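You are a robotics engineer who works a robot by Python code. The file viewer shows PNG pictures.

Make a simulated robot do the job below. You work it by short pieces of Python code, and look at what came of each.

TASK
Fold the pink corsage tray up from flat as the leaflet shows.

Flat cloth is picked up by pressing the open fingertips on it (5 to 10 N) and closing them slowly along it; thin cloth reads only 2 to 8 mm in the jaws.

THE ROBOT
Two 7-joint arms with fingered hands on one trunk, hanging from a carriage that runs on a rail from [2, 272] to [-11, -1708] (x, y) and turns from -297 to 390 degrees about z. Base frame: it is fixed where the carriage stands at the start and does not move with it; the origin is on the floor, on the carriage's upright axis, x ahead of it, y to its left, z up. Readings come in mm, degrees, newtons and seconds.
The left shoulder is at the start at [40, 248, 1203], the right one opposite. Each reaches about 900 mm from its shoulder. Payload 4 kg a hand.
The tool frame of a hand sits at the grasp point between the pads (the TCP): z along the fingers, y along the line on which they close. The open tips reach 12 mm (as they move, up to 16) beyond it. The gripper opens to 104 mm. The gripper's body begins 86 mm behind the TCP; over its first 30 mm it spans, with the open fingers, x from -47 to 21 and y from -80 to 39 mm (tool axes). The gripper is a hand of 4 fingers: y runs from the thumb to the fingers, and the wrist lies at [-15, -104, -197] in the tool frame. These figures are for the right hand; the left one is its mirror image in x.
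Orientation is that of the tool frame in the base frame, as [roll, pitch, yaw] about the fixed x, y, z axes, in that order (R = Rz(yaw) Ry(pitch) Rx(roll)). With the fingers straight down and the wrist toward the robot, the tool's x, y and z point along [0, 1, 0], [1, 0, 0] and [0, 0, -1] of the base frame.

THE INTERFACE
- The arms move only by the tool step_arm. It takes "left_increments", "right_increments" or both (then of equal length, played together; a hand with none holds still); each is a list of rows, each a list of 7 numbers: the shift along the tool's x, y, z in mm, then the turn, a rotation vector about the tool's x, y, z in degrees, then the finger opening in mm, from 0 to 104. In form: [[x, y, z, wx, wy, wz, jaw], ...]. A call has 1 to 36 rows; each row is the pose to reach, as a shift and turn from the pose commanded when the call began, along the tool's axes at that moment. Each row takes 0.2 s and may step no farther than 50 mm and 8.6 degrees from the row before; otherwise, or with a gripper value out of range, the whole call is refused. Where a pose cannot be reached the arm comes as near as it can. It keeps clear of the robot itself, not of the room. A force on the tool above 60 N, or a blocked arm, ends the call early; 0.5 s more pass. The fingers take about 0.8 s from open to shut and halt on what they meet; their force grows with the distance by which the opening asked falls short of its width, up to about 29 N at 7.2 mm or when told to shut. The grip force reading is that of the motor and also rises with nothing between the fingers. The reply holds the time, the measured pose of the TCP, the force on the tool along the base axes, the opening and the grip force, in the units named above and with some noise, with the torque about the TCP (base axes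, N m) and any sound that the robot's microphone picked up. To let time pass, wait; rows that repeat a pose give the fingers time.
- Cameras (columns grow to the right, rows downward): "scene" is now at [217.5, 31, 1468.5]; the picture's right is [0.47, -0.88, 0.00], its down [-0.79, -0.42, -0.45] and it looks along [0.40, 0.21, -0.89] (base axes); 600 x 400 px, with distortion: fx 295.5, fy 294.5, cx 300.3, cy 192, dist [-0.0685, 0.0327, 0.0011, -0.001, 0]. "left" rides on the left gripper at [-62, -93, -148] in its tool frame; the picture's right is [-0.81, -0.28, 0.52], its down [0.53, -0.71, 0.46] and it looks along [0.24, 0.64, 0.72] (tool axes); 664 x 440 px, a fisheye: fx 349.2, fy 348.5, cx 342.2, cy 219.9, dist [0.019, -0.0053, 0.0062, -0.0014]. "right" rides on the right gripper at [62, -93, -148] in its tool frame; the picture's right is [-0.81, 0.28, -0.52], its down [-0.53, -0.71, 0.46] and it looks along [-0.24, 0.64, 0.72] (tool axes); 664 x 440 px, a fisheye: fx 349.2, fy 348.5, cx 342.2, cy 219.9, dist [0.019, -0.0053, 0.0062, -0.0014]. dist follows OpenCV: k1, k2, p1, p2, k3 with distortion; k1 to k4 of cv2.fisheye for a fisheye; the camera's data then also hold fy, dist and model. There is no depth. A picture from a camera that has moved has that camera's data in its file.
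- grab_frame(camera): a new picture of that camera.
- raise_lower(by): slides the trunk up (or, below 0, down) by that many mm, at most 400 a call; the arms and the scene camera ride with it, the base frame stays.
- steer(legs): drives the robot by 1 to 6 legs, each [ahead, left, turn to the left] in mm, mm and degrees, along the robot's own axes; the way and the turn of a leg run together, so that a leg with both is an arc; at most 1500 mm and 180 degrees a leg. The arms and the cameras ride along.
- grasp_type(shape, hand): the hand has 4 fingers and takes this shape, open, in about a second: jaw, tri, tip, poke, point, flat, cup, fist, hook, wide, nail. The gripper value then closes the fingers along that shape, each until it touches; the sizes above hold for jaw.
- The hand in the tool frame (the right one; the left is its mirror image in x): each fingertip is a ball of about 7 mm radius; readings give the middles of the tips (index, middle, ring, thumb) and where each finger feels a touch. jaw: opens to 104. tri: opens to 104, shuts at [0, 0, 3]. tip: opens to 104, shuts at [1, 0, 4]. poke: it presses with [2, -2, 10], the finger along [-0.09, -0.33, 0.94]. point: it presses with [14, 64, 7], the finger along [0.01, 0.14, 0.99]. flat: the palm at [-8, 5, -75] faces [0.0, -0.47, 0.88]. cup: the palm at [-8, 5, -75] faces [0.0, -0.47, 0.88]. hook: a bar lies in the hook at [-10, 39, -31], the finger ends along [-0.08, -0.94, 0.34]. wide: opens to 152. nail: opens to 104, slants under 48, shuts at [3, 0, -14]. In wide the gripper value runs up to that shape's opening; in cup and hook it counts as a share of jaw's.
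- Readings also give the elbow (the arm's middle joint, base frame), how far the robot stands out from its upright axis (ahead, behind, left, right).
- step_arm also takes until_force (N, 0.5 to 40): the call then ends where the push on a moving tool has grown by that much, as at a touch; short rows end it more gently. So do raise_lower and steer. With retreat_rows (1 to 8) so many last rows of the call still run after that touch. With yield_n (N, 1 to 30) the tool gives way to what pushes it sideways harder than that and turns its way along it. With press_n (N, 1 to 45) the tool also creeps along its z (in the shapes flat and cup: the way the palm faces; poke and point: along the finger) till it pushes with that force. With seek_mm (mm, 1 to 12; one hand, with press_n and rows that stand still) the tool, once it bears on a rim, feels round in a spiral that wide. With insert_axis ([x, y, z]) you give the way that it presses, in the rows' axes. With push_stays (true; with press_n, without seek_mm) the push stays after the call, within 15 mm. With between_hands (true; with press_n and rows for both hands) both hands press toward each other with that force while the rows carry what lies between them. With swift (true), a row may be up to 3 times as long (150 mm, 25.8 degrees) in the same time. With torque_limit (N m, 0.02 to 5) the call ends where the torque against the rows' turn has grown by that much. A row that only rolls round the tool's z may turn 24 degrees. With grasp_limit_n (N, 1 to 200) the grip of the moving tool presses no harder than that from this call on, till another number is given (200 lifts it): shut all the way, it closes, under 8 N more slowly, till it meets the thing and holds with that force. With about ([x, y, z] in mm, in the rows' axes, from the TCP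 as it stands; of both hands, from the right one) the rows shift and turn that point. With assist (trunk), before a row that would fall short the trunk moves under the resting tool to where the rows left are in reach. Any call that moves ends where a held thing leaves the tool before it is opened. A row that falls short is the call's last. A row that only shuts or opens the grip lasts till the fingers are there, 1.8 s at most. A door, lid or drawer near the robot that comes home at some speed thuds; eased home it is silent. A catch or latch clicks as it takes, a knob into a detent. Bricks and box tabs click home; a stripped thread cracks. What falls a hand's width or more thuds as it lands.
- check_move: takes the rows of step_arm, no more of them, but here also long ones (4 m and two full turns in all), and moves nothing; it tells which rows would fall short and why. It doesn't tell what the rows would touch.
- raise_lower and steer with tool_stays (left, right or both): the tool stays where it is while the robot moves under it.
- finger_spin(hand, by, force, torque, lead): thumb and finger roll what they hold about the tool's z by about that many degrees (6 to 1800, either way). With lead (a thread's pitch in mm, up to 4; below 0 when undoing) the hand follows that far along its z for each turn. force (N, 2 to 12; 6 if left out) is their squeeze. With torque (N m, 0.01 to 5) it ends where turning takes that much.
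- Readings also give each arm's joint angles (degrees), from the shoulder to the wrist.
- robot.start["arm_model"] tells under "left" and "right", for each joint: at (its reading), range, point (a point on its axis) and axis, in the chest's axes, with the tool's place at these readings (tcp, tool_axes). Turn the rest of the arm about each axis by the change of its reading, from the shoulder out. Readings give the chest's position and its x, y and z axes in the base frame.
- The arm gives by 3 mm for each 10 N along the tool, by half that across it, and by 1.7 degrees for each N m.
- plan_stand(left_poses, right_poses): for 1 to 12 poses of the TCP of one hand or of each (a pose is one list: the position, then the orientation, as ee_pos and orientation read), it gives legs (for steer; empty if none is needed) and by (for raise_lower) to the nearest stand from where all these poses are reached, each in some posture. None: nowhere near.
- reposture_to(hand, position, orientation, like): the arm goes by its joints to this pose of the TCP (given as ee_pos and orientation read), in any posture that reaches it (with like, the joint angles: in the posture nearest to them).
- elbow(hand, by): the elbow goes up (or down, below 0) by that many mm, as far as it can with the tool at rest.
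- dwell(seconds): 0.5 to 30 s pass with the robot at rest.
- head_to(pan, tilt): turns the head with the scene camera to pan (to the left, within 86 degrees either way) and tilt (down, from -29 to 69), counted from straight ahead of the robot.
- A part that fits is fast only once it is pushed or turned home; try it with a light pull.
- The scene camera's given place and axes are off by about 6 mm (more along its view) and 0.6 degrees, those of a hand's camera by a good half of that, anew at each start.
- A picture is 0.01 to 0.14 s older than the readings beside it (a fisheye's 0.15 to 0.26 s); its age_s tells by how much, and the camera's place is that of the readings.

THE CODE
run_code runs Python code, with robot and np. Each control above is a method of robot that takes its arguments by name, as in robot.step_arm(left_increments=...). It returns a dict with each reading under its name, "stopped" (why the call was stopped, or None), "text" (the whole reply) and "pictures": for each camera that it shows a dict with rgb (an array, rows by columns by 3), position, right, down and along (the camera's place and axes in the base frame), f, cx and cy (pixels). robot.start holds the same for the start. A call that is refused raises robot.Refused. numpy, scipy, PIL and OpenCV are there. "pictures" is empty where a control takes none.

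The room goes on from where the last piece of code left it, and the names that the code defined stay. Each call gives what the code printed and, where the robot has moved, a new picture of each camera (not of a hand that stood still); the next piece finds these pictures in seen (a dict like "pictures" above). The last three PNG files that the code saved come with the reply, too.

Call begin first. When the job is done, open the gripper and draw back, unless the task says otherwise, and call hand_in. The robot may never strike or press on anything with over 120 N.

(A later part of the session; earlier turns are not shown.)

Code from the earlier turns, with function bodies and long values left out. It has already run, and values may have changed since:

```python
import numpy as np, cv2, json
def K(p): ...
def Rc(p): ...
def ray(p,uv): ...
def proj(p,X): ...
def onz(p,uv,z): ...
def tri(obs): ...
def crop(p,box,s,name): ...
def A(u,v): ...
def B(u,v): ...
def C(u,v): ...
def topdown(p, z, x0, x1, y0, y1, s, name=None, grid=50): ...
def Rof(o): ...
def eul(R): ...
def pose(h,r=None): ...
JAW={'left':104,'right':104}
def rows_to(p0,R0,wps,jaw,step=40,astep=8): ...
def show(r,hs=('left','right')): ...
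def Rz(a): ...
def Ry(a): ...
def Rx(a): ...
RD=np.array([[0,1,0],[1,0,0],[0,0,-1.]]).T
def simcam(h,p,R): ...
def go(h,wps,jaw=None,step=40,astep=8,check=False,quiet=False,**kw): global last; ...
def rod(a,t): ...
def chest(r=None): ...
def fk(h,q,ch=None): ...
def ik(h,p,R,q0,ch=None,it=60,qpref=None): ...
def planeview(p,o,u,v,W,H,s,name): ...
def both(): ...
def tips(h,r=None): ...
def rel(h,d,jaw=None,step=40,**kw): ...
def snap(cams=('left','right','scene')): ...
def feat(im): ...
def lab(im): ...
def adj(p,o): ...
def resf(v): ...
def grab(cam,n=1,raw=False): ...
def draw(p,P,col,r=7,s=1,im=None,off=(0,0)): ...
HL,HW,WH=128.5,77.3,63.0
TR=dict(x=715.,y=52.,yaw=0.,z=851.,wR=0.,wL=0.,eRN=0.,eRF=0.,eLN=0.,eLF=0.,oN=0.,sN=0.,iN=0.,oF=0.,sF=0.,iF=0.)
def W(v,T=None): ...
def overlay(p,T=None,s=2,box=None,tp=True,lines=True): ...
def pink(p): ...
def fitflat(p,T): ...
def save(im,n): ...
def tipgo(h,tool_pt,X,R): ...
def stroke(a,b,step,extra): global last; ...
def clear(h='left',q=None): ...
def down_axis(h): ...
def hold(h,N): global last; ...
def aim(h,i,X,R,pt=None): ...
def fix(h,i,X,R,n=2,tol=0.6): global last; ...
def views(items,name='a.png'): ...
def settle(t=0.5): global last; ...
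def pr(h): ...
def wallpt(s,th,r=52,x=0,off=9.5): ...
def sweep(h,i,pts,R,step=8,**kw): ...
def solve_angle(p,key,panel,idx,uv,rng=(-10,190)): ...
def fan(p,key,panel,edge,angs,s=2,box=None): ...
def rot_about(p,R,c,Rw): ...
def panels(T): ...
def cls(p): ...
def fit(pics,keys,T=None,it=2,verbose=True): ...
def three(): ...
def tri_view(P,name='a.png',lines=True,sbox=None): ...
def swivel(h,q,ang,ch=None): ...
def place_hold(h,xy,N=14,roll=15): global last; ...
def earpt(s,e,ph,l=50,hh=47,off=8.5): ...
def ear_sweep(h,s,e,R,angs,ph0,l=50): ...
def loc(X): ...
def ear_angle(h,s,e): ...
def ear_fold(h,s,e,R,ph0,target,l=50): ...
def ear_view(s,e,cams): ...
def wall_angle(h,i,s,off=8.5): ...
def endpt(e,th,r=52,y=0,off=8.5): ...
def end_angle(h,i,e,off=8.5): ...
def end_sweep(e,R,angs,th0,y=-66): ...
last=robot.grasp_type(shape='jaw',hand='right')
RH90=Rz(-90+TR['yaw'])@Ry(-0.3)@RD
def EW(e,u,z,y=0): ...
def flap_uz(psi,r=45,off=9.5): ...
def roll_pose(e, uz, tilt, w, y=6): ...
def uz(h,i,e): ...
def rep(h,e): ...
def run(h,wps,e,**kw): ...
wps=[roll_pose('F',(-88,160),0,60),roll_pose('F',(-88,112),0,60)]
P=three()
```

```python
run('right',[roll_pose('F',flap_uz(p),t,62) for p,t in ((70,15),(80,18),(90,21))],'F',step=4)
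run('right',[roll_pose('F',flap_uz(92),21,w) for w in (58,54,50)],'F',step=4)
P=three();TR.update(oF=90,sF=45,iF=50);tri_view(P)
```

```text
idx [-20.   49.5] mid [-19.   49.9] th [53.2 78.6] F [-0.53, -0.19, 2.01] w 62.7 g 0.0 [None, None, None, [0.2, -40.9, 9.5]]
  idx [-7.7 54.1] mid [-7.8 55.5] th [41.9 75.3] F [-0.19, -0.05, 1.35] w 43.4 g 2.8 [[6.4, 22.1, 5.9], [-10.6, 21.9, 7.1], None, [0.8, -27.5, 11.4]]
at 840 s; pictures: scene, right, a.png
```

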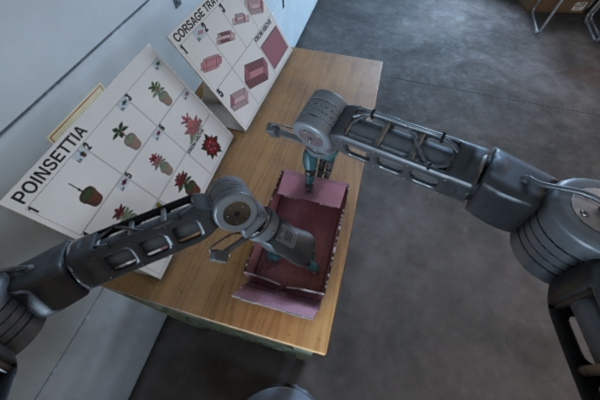

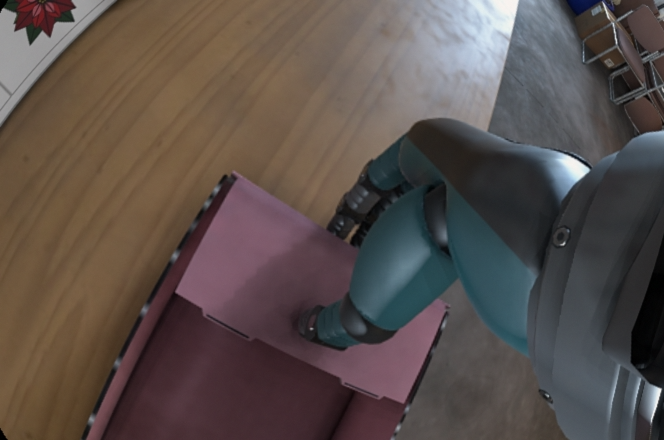

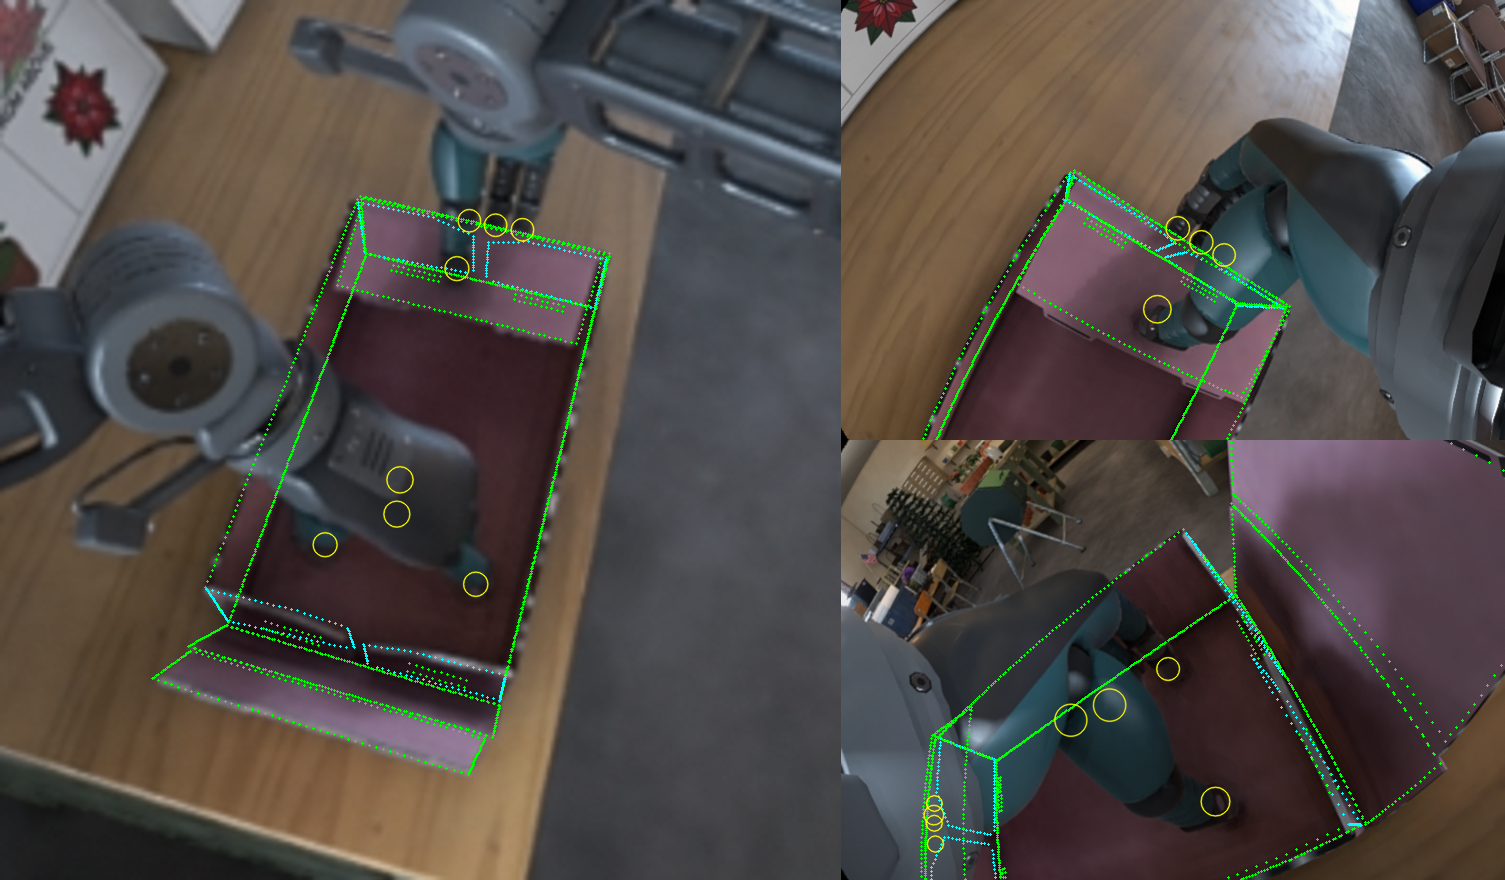

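```python
def pinch_pose(e,psi,zb,r=40,y=6,ub=-8.0,dw=0):
    a=flap_uz(psi,r);d=a-np.array([ub,zb]);t=np.degrees(np.arctan2(d[1],d[0]));w=max(0,np.linalg.norm(d)-14.8+dw)
    p,R,_=roll_pose(e,a,t,np.linalg.norm(d)-14.8,y);return (p,R,w)
run('right',[pinch_pose('F',p,z) for p,z in ((100,54),(110,52),(120,49),(130,46))],'F',step=3,astep=3)
run('right',[pinch_pose('F',p,z) for p,z in ((137,43),(144,40),(150,37))],'F',step=3,astep=3)
P=three();TR.update(oF=90,sF=75,iF=75);tri_view(P)
```

```text
idx [-7.2 45.4] mid [-8.3 47. ] th [39.9 51.1] F [1.46, -0.1, 3.83] w 37.2 g 4.4 [[6.4, 19.0, 4.2], [-11.6, 18.7, 4.6], None, [0.0, -19.9, 8.3]]
  idx [-9.  36.7] mid [-10.1  37. ] th [30.4 38.2] F [-1.06, 0.06, 4.38] w 30.0 g 5.6 [[6.0, 15.9, 3.8], None, [-28.4, 15.7, 0.2], [0.0, -12.9, 6.6]]
at 845 s; pictures: scene, right, a.png
```

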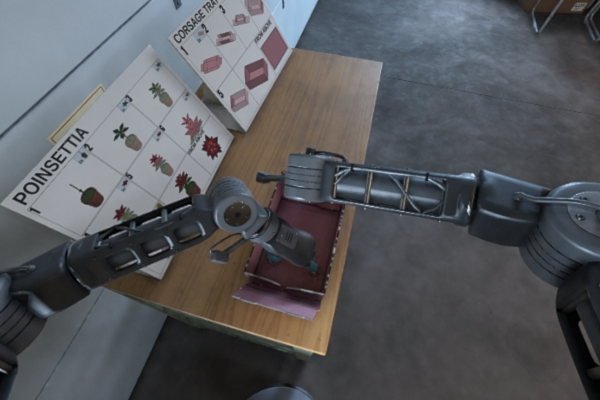

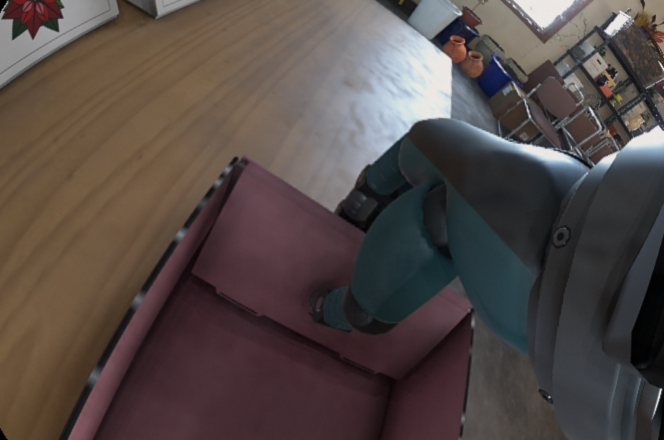

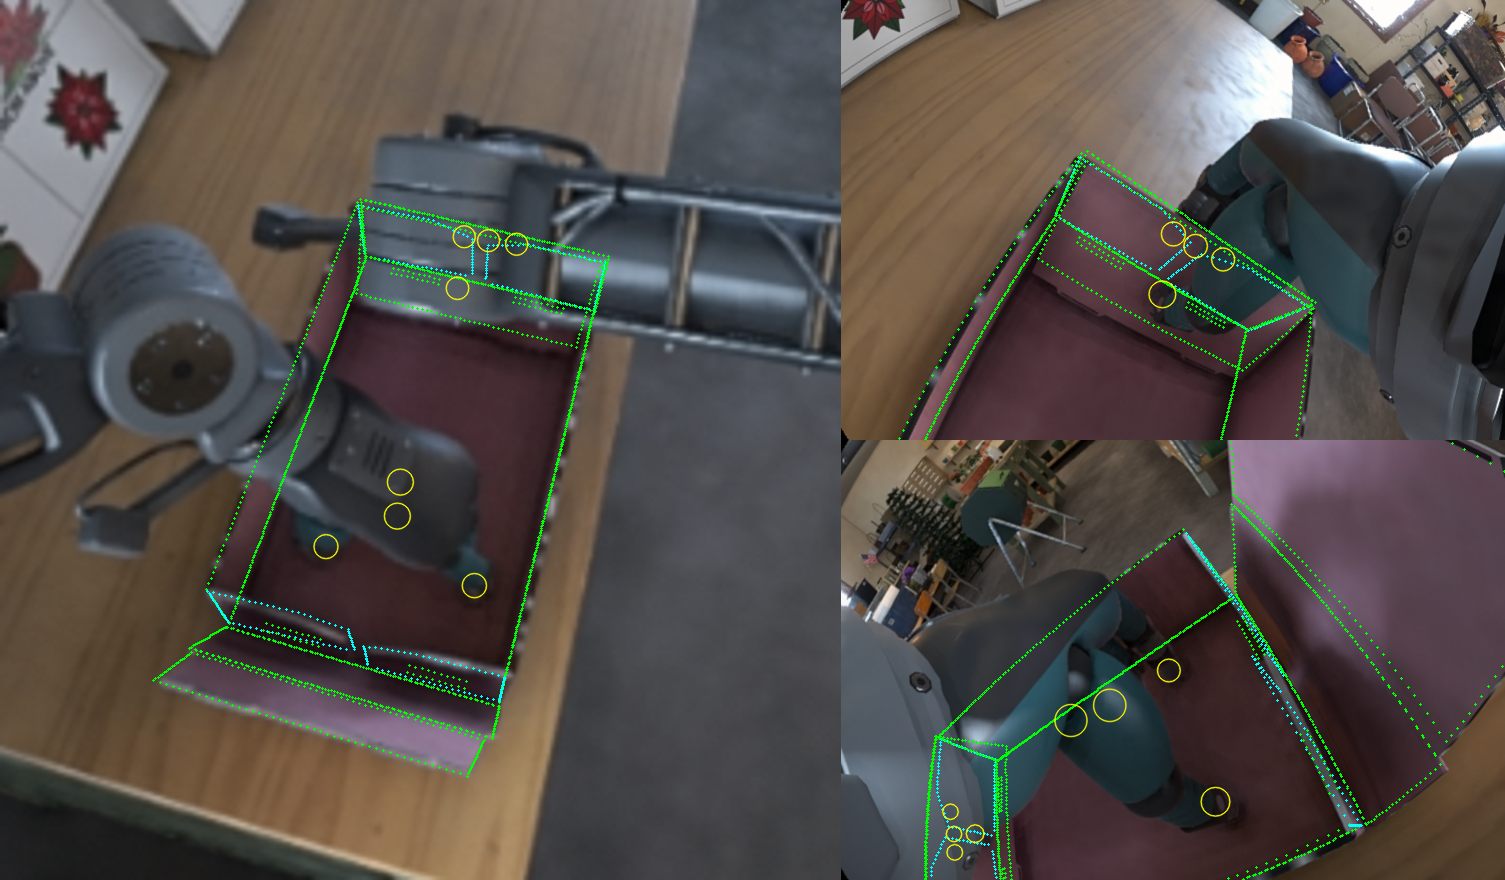

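```python
run('right',[pinch_pose('F',p,z) for p,z in ((155,34),(160,32),(165,29))],'F',step=3,astep=3)
rp=grab('right',3);save(overlay(rp,s=3,box=(130,130,500,440),lines=False,tp=False),'a.png')
run('right',[pinch_pose('F',p,z) for p,z in ((169,28),(173,27))],'F',step=3,astep=3)
rp=grab('right',3);save(overlay(rp,s=3,box=(130,130,500,440),lines=False,tp=False),'b.png')
```

```text
idx [-6.4 31. ] mid [-7.8 30.7] th [25.4 31.9] F [-1.44, 0.83, 6.28] w 23.1 g 14.4 [[5.6, 11.6, 3.2], [-10.7, 12.4, 2.9], [-27.7, 12.1, 0.1], [1.6, -9.5, 4.0]]
  idx [-6.5 30.6] mid [-7.3 30.7] th [22.1 31.8] F [-8.84, -1.87, 14.77] w 20.5 g 24.8 [[5.6, 11.1, 3.1], [-10.7, 11.0, 2.7], [-28.2, 10.6, 0.5], [-0.6, -10.2, 3.6]]
at 849 s; pictures: scene, right, a.png, b.png
```

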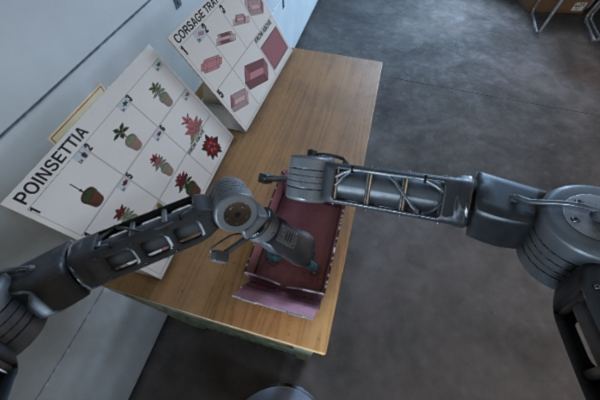

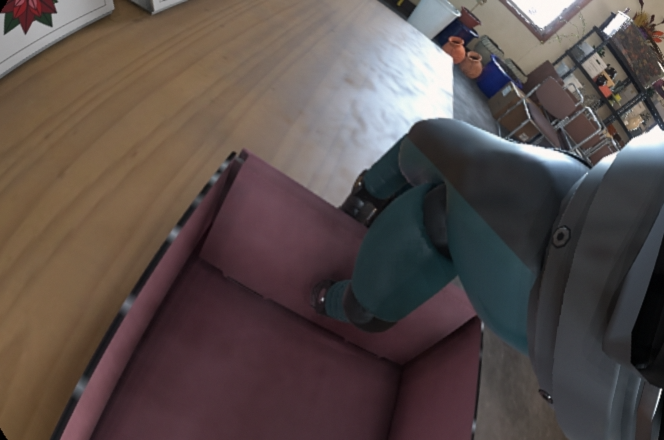

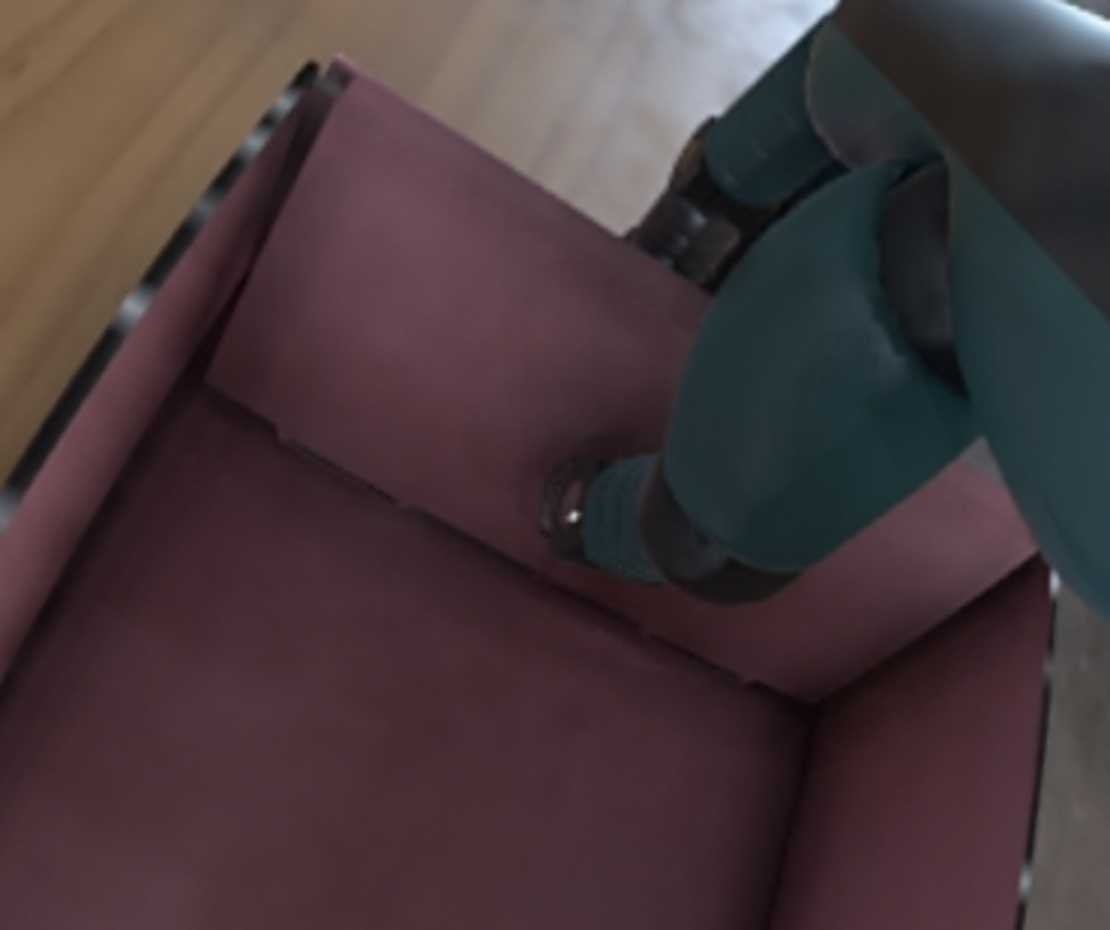

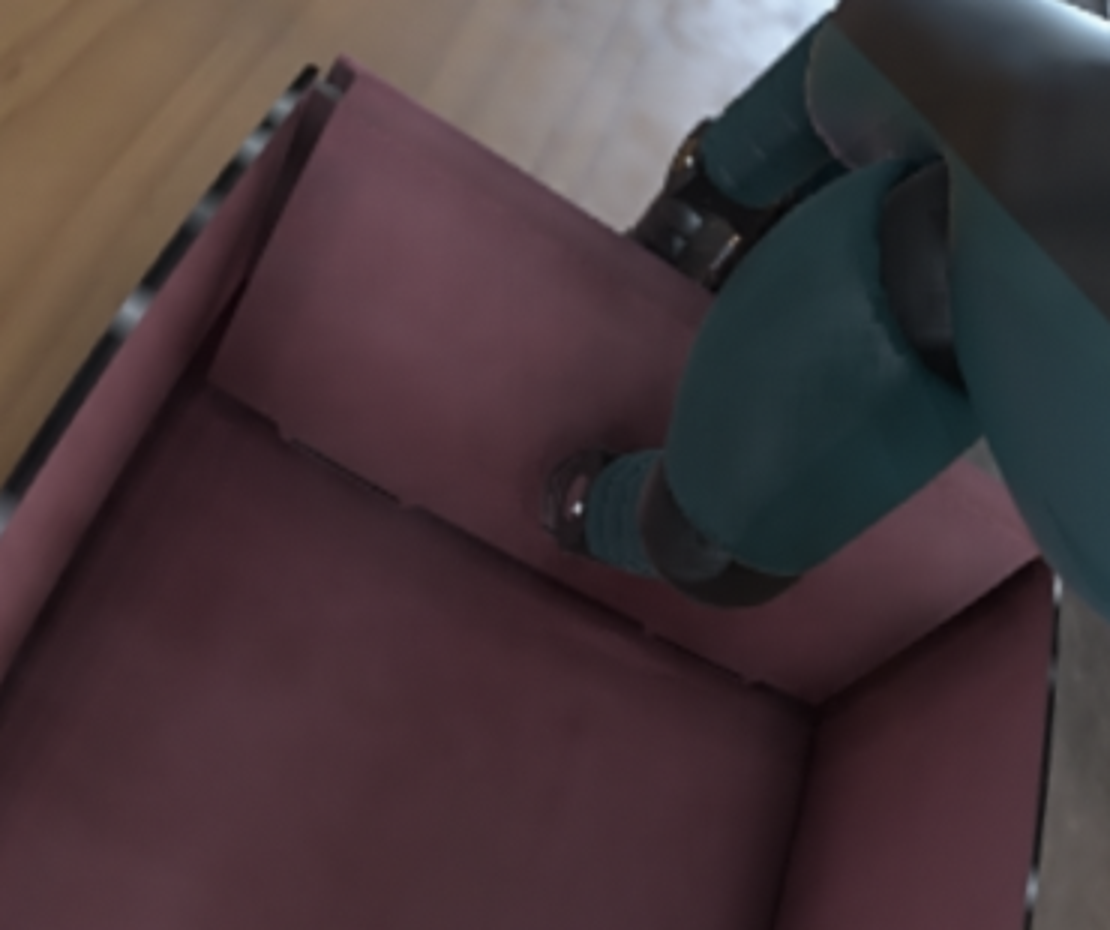

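```python
def sounds():
    for l in last['text'].split('\n'):
        if any(k in l.lower() for k in ('sound','click','hear','micro','crack','thud')): print('  >>',l)
def nudge(h,e,d,jaw=None,n=3):
    rel(h,np.array(d,float),jaw=jaw,step=max(0.2,np.linalg.norm(d)/n),quiet=True);sounds()
    if last['stopped']: print(last['stopped'])
    settle(0.6);sounds();rep(h,e)
print(JAW)
nudge('right','F',[-1.5,0,2.5])
nudge('right','F',[0,0,1.5])
rp=grab('right',3);save(overlay(rp,s=3,box=(130,130,500,440),lines=False,tp=False),'a.png');pr('left')
```

```text
{'left': 76, 'right': np.float64(14.497398145392609)}
  idx [-6.4 30.9] mid [-7.2 31. ] th [22.5 32.9] F [-4.64, 0.63, 9.45] w 20.6 g 23.7 [[5.1, 10.6, 3.2], [-10.9, 10.6, 2.7], [-27.6, 11.1, -0.2], [0.8, -9.6, 3.4]]
  idx [-6.5 30.9] mid [-7.3 31. ] th [22.4 33. ] F [-6.14, 0.19, 7.95] w 20.5 g 23.8 [[5.0, 11.6, 2.4], [-10.7, 11.3, 2.9], [-27.0, 11.4, -0.8], [1.1, -10.3, 3.1]]
left TCP [408.8, -28.2, 863.9] meanF [0.4, 0.8, 13.01] w 74.3 touch [[-3.5, 47.2, 11.8], None, None, [-3.8, -50.3, 10.8]]
   idx [407.5 -70.2 859.9] th [408.4  16.6 860. ] [-0.7, 42.0, 4.4] [-1.1, -44.8, 3.5]
at 852 s; pictures: scene, a.png
```

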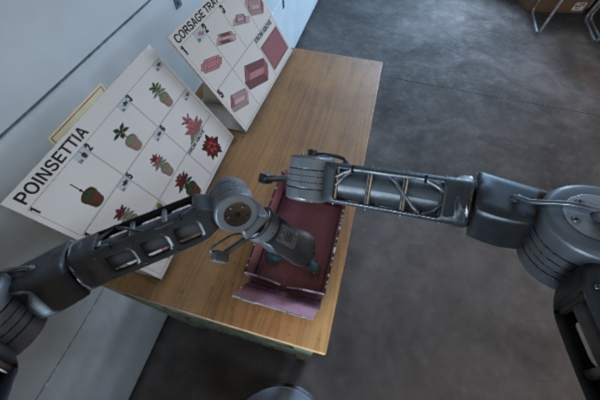

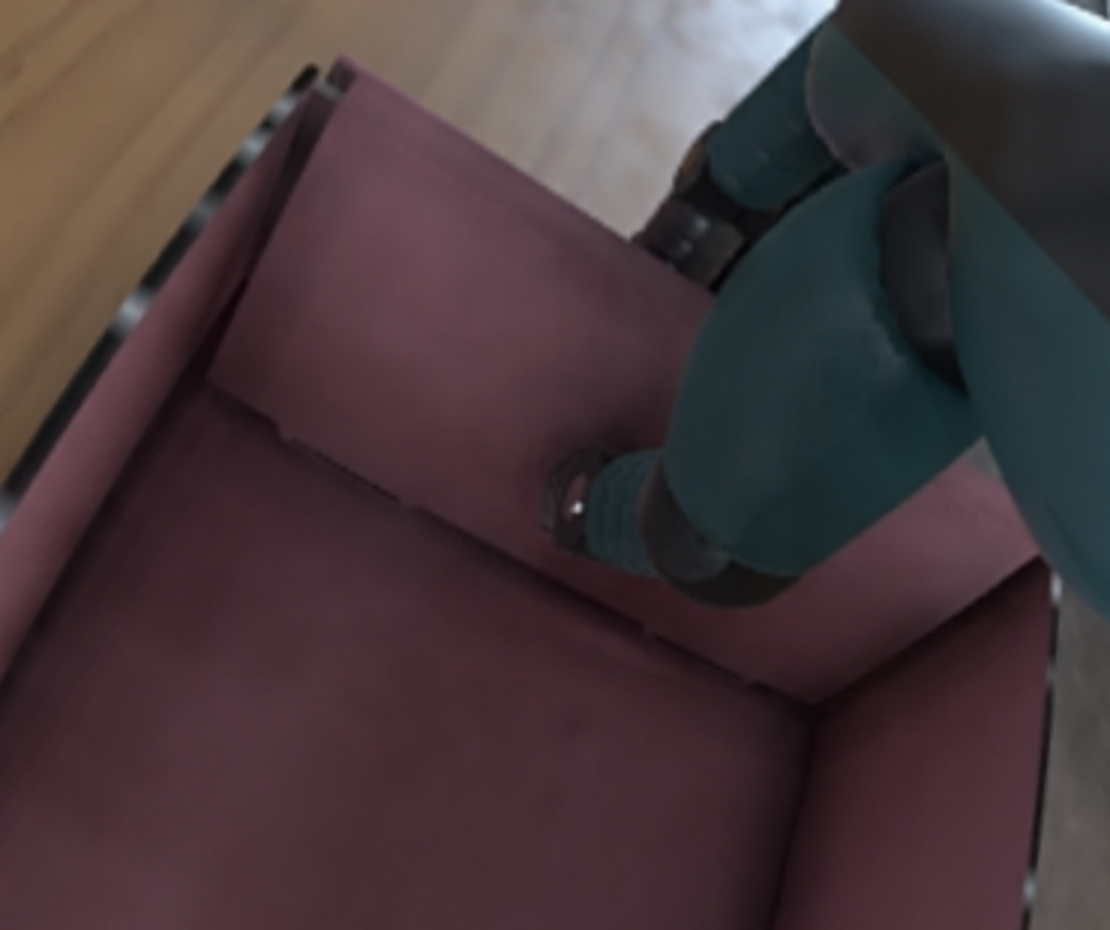

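```python
for k in range(4):
    F=np.array(last['right_mean force'])
    if F[2]<0.5 and abs(F[0])<2: break
    nudge('right','F',[np.clip(F[0]*0.35,-2,2),0,np.clip((F[2]+1)*0.3,0,2.5)])
rp=grab('right',3);save(overlay(rp,s=3,box=(130,130,500,440),lines=False,tp=False),'a.png')
```

```text
idx [-7.3 30. ] mid [-8.1 30.1] th [23.3 32.5] F [-1.21, 1.27, 3.16] w 19.8 g 23.2 [[6.2, 11.6, 2.4], [-10.8, 11.3, 2.1], [-28.1, 11.8, 0.9], [1.1, -9.5, 3.9]]
  idx [-8.  31.1] mid [-8.8 31.2] th [21.7 31.5] F [0.17, 0.25, 0.17] w 19.6 g 21.0 [[6.4, 12.4, 2.7], [-10.1, 12.2, 3.0], [-28.1, 11.7, 0.1], [1.5, -9.6, 2.4]]
at 855 s; pictures: scene, a.png
```

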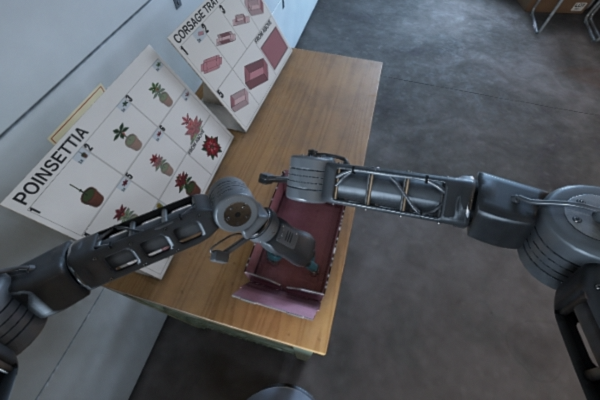

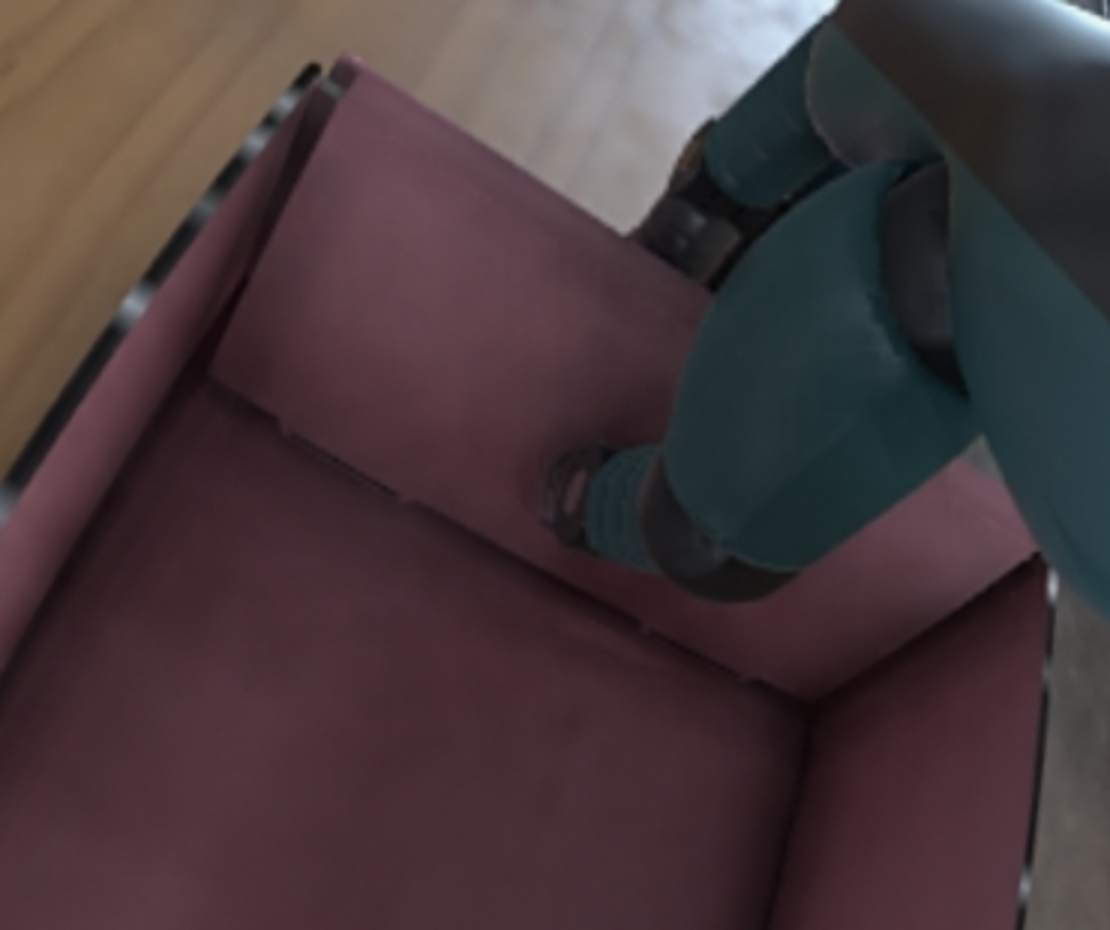

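```python
def px(u,v,box=(130,130),s=3): return (box[0]+u/s-0.33,box[1]+v/s-0.33)
for nm,uv,z in (('L corner',(210,375),855),('R corner',(812,698),855),('tabL',(288,436),852.3),('tabL2',(405,503),852.3),('tabR',(645,632),852.3),('spine outer L',(345,57),917),('spine inner L',(330,115),915),('wall top',(315,66),914)):
    d=loc(onz(rp,[px(*uv)],z)[0]);print(nm,'u',round(HL-d[0],1),'y',round(d[1],1))
TR.update(sF=85,iF=80)
im=overlay(rp,s=6,box=(170,130,330,320),lines=False,tp=False);im=np.clip((im/255.)**0.6*300,0,255).astype(np.uint8);save(im,'a.png')
save(overlay(rp,s=6,box=(170,130,330,320)),'b.png')
```

```text
L corner u 29.1 y 67.2
R corner u 27.9 y -73.6
tabL u 30.1 y 49.2
tabL2 u 29.9 y 24.0
tabR u 29.9 y -31.3
spine outer L u 3.7 y 73.6
spine inner L u 13.1 y 70.3
wall top u 5.8 y 76.7
at 855 s; pictures: a.png, b.png
```

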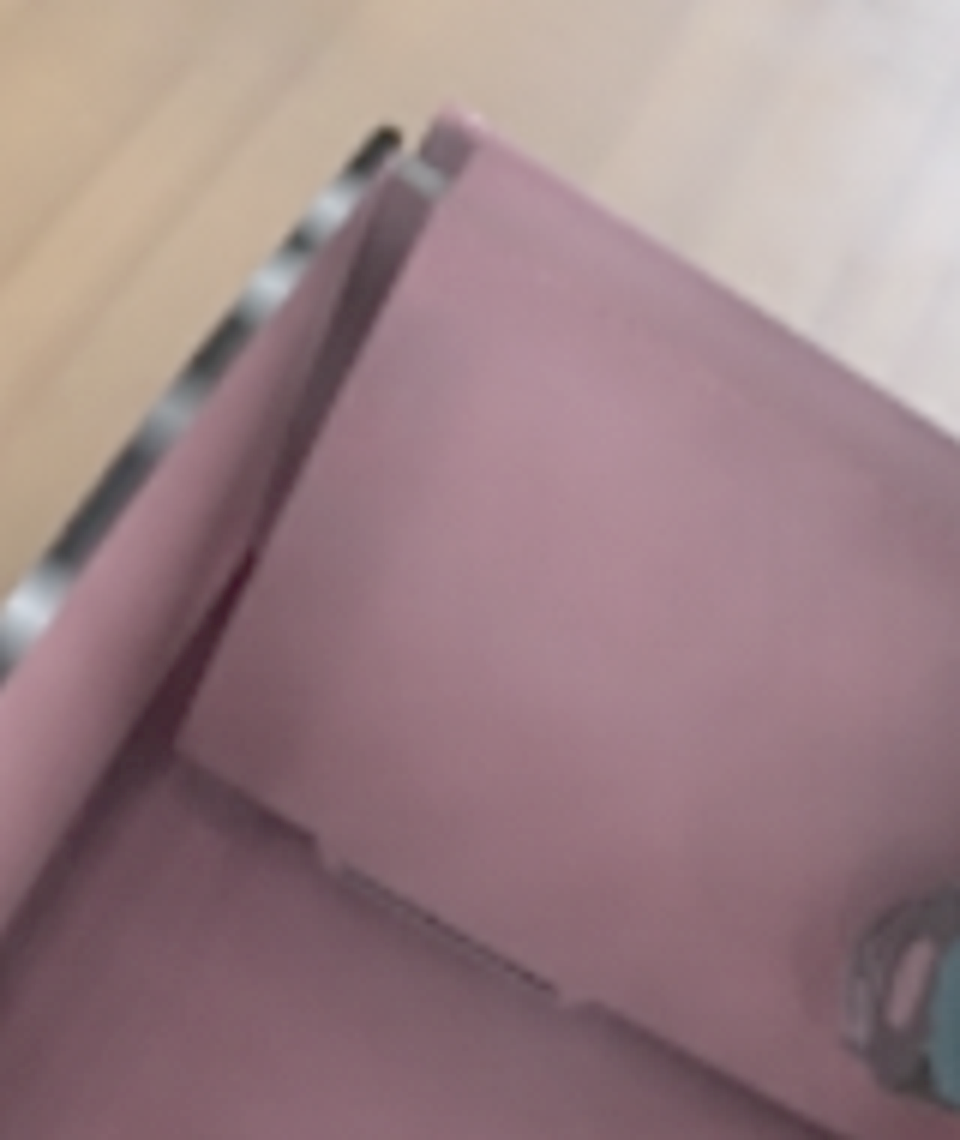

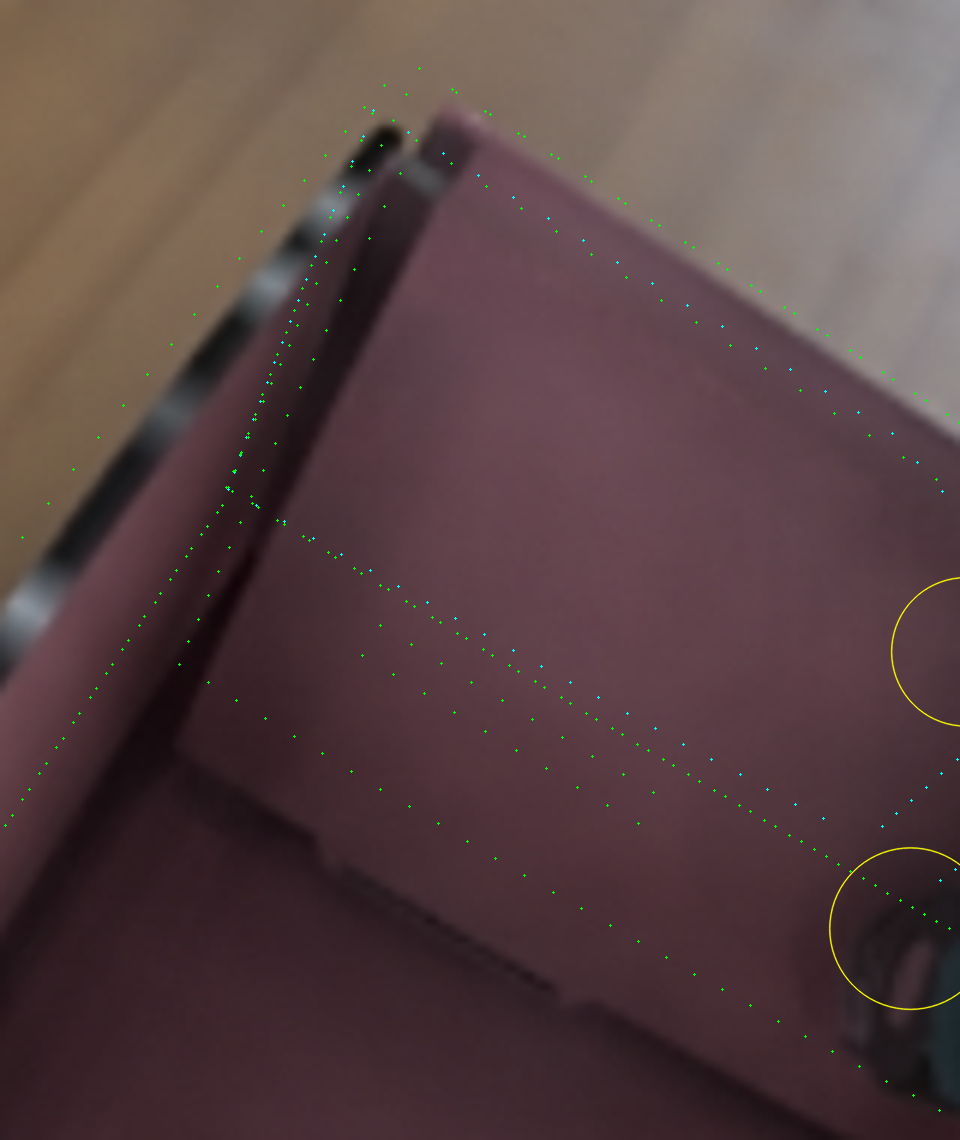

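```python
def two_pose(e,a,b,y=6):
    a=np.array(a,float);d=a-np.array(b);t=np.degrees(np.arctan2(d[1],d[0]));return roll_pose(e,a,t,np.linalg.norm(d)-14.8,y)
p,R=pose('right')
run('right',[(p+[-2,0,0],R,24.)]*2,'F')
run('right',[two_pose('F',(31,30),(-8.5,30))],'F',step=2)
run('right',[two_pose('F',(34,17),(-8.5,26))],'F',step=2,astep=2)
rp=grab('right',3);save(overlay(rp,s=3,box=(130,130,500,440),lines=False,tp=False),'a.png')
```

```text
idx [-8.  31.7] mid [-9.3 32.7] th [27.1 32.7] F [0.5, -0.62, 0.21] w 26.9 g 4.0 [[6.1, 13.3, 3.4], [-10.7, 13.7, 3.1], [-27.1, 14.3, 0.1], [1.4, -10.6, 5.5]]
  idx [-8.9 30.3] mid [-8.9 30.5] th [27.6 32.7] F [2.04, -0.49, 3.12] w 25.4 g 2.4 [None, None, [-27.4, 13.2, 1.3], [-0.5, -11.5, 4.5]]
  >> right hand out of reach, approached as far as the arm can: row 5 (row 5: the arm would meet the other arm; short by 3.0 mm and 3.0 degrees)
  idx [-10.6  24.9] mid [-10.   24.5] th [34.2 20.4] F [-0.73, -0.25, 0.33] w 29.5 g 0.0 [None, None, None, [-0.1, -17.7, 7.0]]
at 859 s; pictures: scene, right, a.png
```

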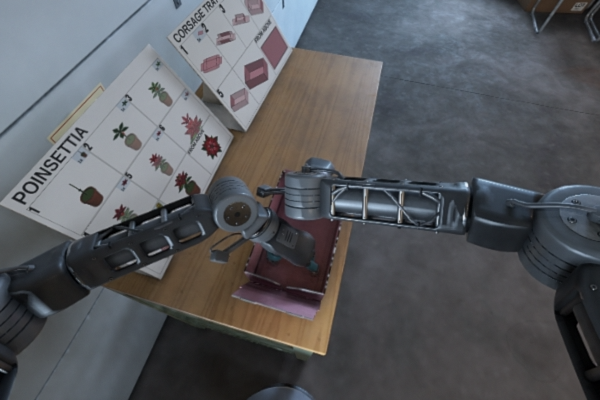

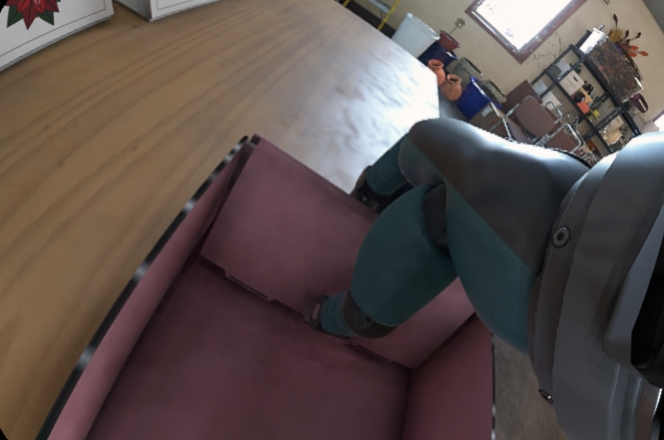

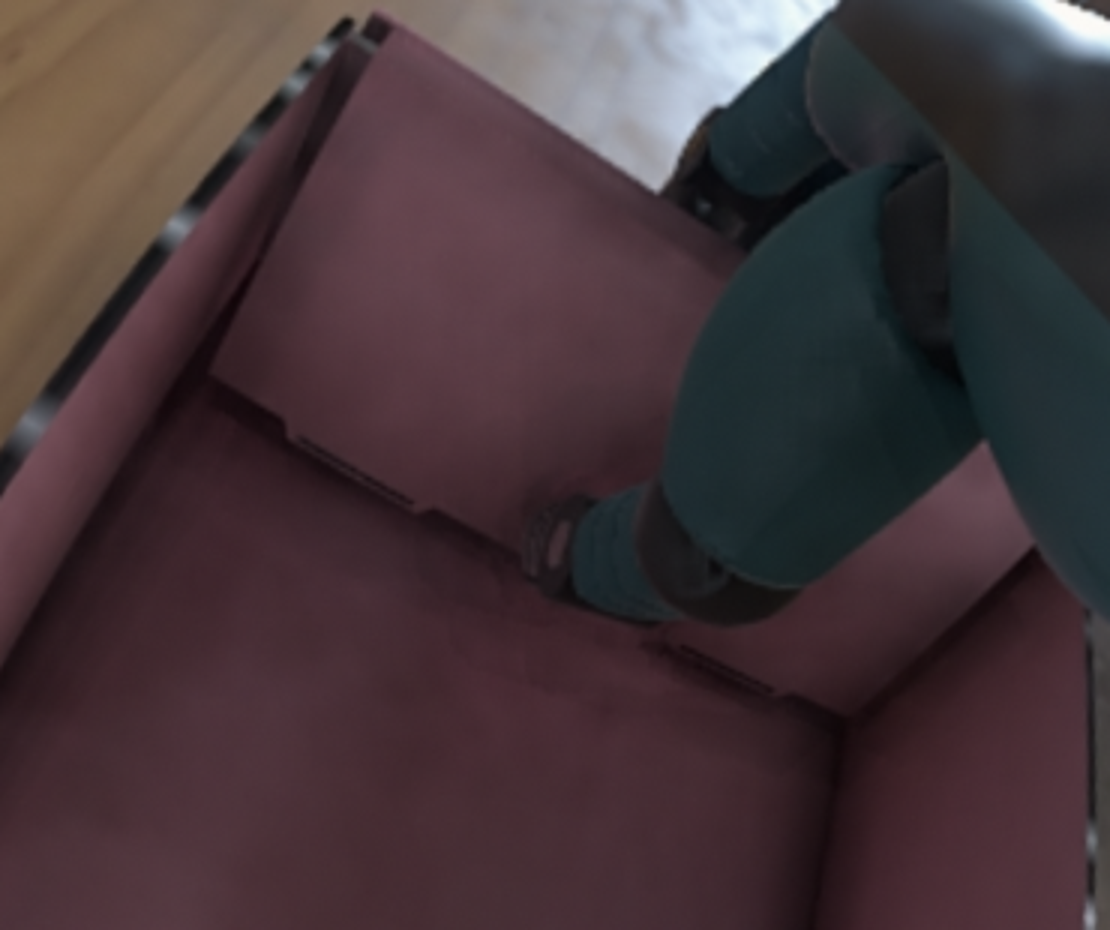

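```python
def balance(h,e,fz=-0.5,n=3):
    for k in range(n):
        F=np.array(last[h+'_mean force'])
        if abs(F[2]-fz)<1.2 and abs(F[0])<2: break
        nudge(h,e,[np.clip(F[0]*0.35,-2,2),0,np.clip((F[2]-fz)*0.3,-1.5,2.5)])
nudge('right','F',[2.5,0,-1.5],jaw=24)
nudge('right','F',[1.5,0,0],jaw=20);balance('right','F')
nudge('right','F',[1,0,0.5],jaw=16);balance('right','F')
rp=grab('right',3);save(overlay(rp,s=3,box=(130,130,500,440),lines=False,tp=False),'a.png')
```

```text
idx [-7.6 25.2] mid [-8.7 26.5] th [28.3 22.7] F [-0.3, 0.0, 2.31] w 24.8 g 5.4 [[6.0, 12.2, 3.8], None, [-28.3, 13.5, 0.2], [0.1, -11.9, 4.3]]
  idx [-8.  26.2] mid [-8.  26.4] th [25.8 23.2] F [-1.2, 0.72, 2.52] w 22.5 g 12.1 [[6.4, 11.6, 3.4], [-10.5, 12.7, 2.8], [-27.7, 12.2, -0.6], [0.1, -11.2, 4.4]]
  idx [-8.2 25.2] mid [-8.3 26.5] th [27.4 22.6] F [-1.23, 0.65, 2.79] w 23.2 g 13.0 [[6.0, 11.3, 3.5], [-11.5, 11.7, 1.2], [-28.4, 11.8, -1.2], [-0.7, -12.8, 5.0]]
  idx [-8.2 25.8] mid [-8.3 27. ] th [26.5 22.8] F [-0.47, 1.3, 1.05] w 20.7 g 6.9 [[6.0, 12.2, 1.8], [-10.9, 12.2, 2.4], [-27.6, 11.8, -1.5], [-0.1, -12.5, 5.0]]
  idx [-7.9 26. ] mid [-8.4 25.6] th [25.8 22.7] F [0.44, 0.27, 1.49] w 19.1 g 4.4 [[6.0, 12.4, 2.9], [-10.2, 11.9, 2.7], [-26.9, 13.4, -1.1], [0.0, -11.5, 4.8]]
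  idx [-8.5 26.2] mid [-10.   27.8] th [22.9 24.8] F [-0.98, 1.53, -0.24] w 18.6 g 9.0 [[6.5, 10.3, 3.1], [-10.8, 11.2, 4.1], [-28.1, 11.3, -0.2], [-0.3, -11.3, 4.4]]
at 871 s; pictures: scene, right, a.png
```

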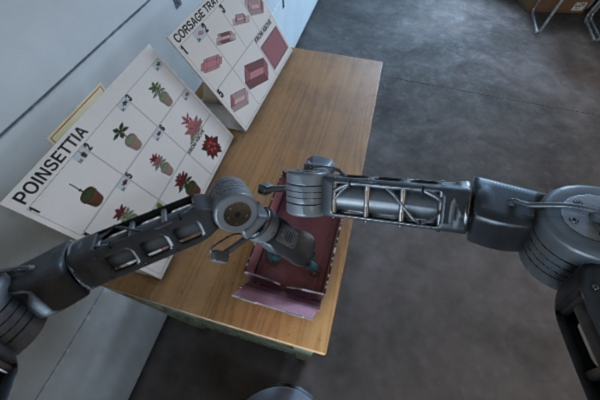

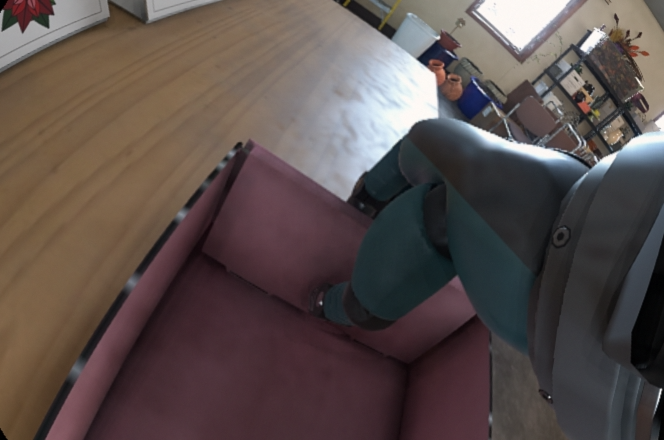

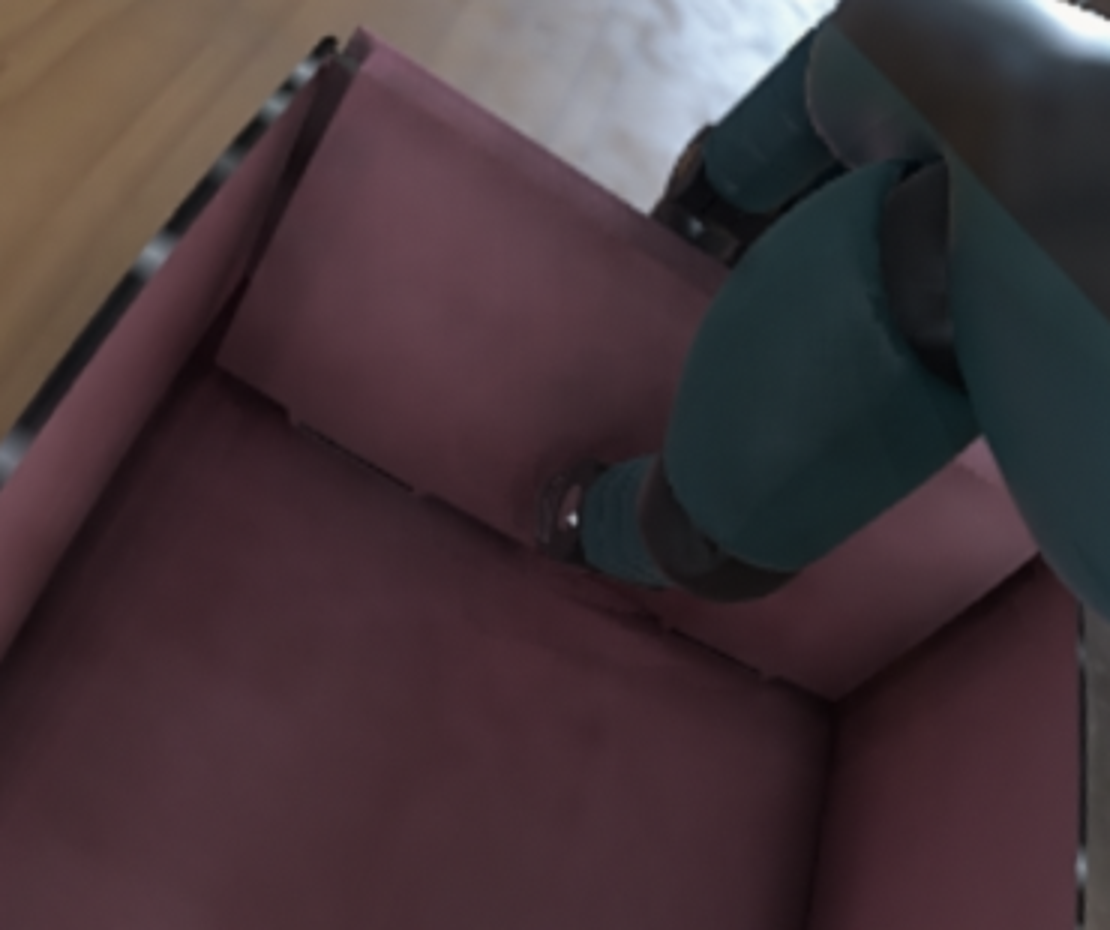

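```python
nudge('right','F',[1.5,0,0.3],jaw=12);balance('right','F',n=2)
nudge('right','F',[1.5,0,0.3],jaw=8);balance('right','F',n=2)
rp=grab('right',3);save(overlay(rp,s=3,box=(130,130,500,440),lines=False,tp=False),'a.png')
```

```text
>> heard: click, click
  idx [-7.5 25.7] mid [-7.9 27.2] th [14.9 26. ] F [3.14, -0.26, -2.24] w 12.5 g 4.3 [[6.1, 5.7, 3.5], [-10.8, 6.2, 2.1], None, [0.7, -2.8, 3.2]]
  >> heard: click, click
stopped in row 4 (right hand): the held thing left the tool; the commanded pose is now the measured one
  idx [-8.  26.3] mid [-9.3 25.9] th [19.9 24. ] F [1.09, 0.35, 0.39] w 10.0 g 0.2 [[6.2, 6.5, 4.1], [-11.2, 7.0, 2.9], None, None]
  idx [-7.5 26.2] mid [-8.5 27.4] th [14.9 24.5] F [0.45, 0.99, -0.15] w 8.3 g 1.9 [[6.7, 5.0, 3.4], [-11.3, 4.3, 1.6], [-26.9, 5.5, -0.3], [0.1, -3.8, 4.1]]
at 876 s; pictures: scene, right, a.png
```

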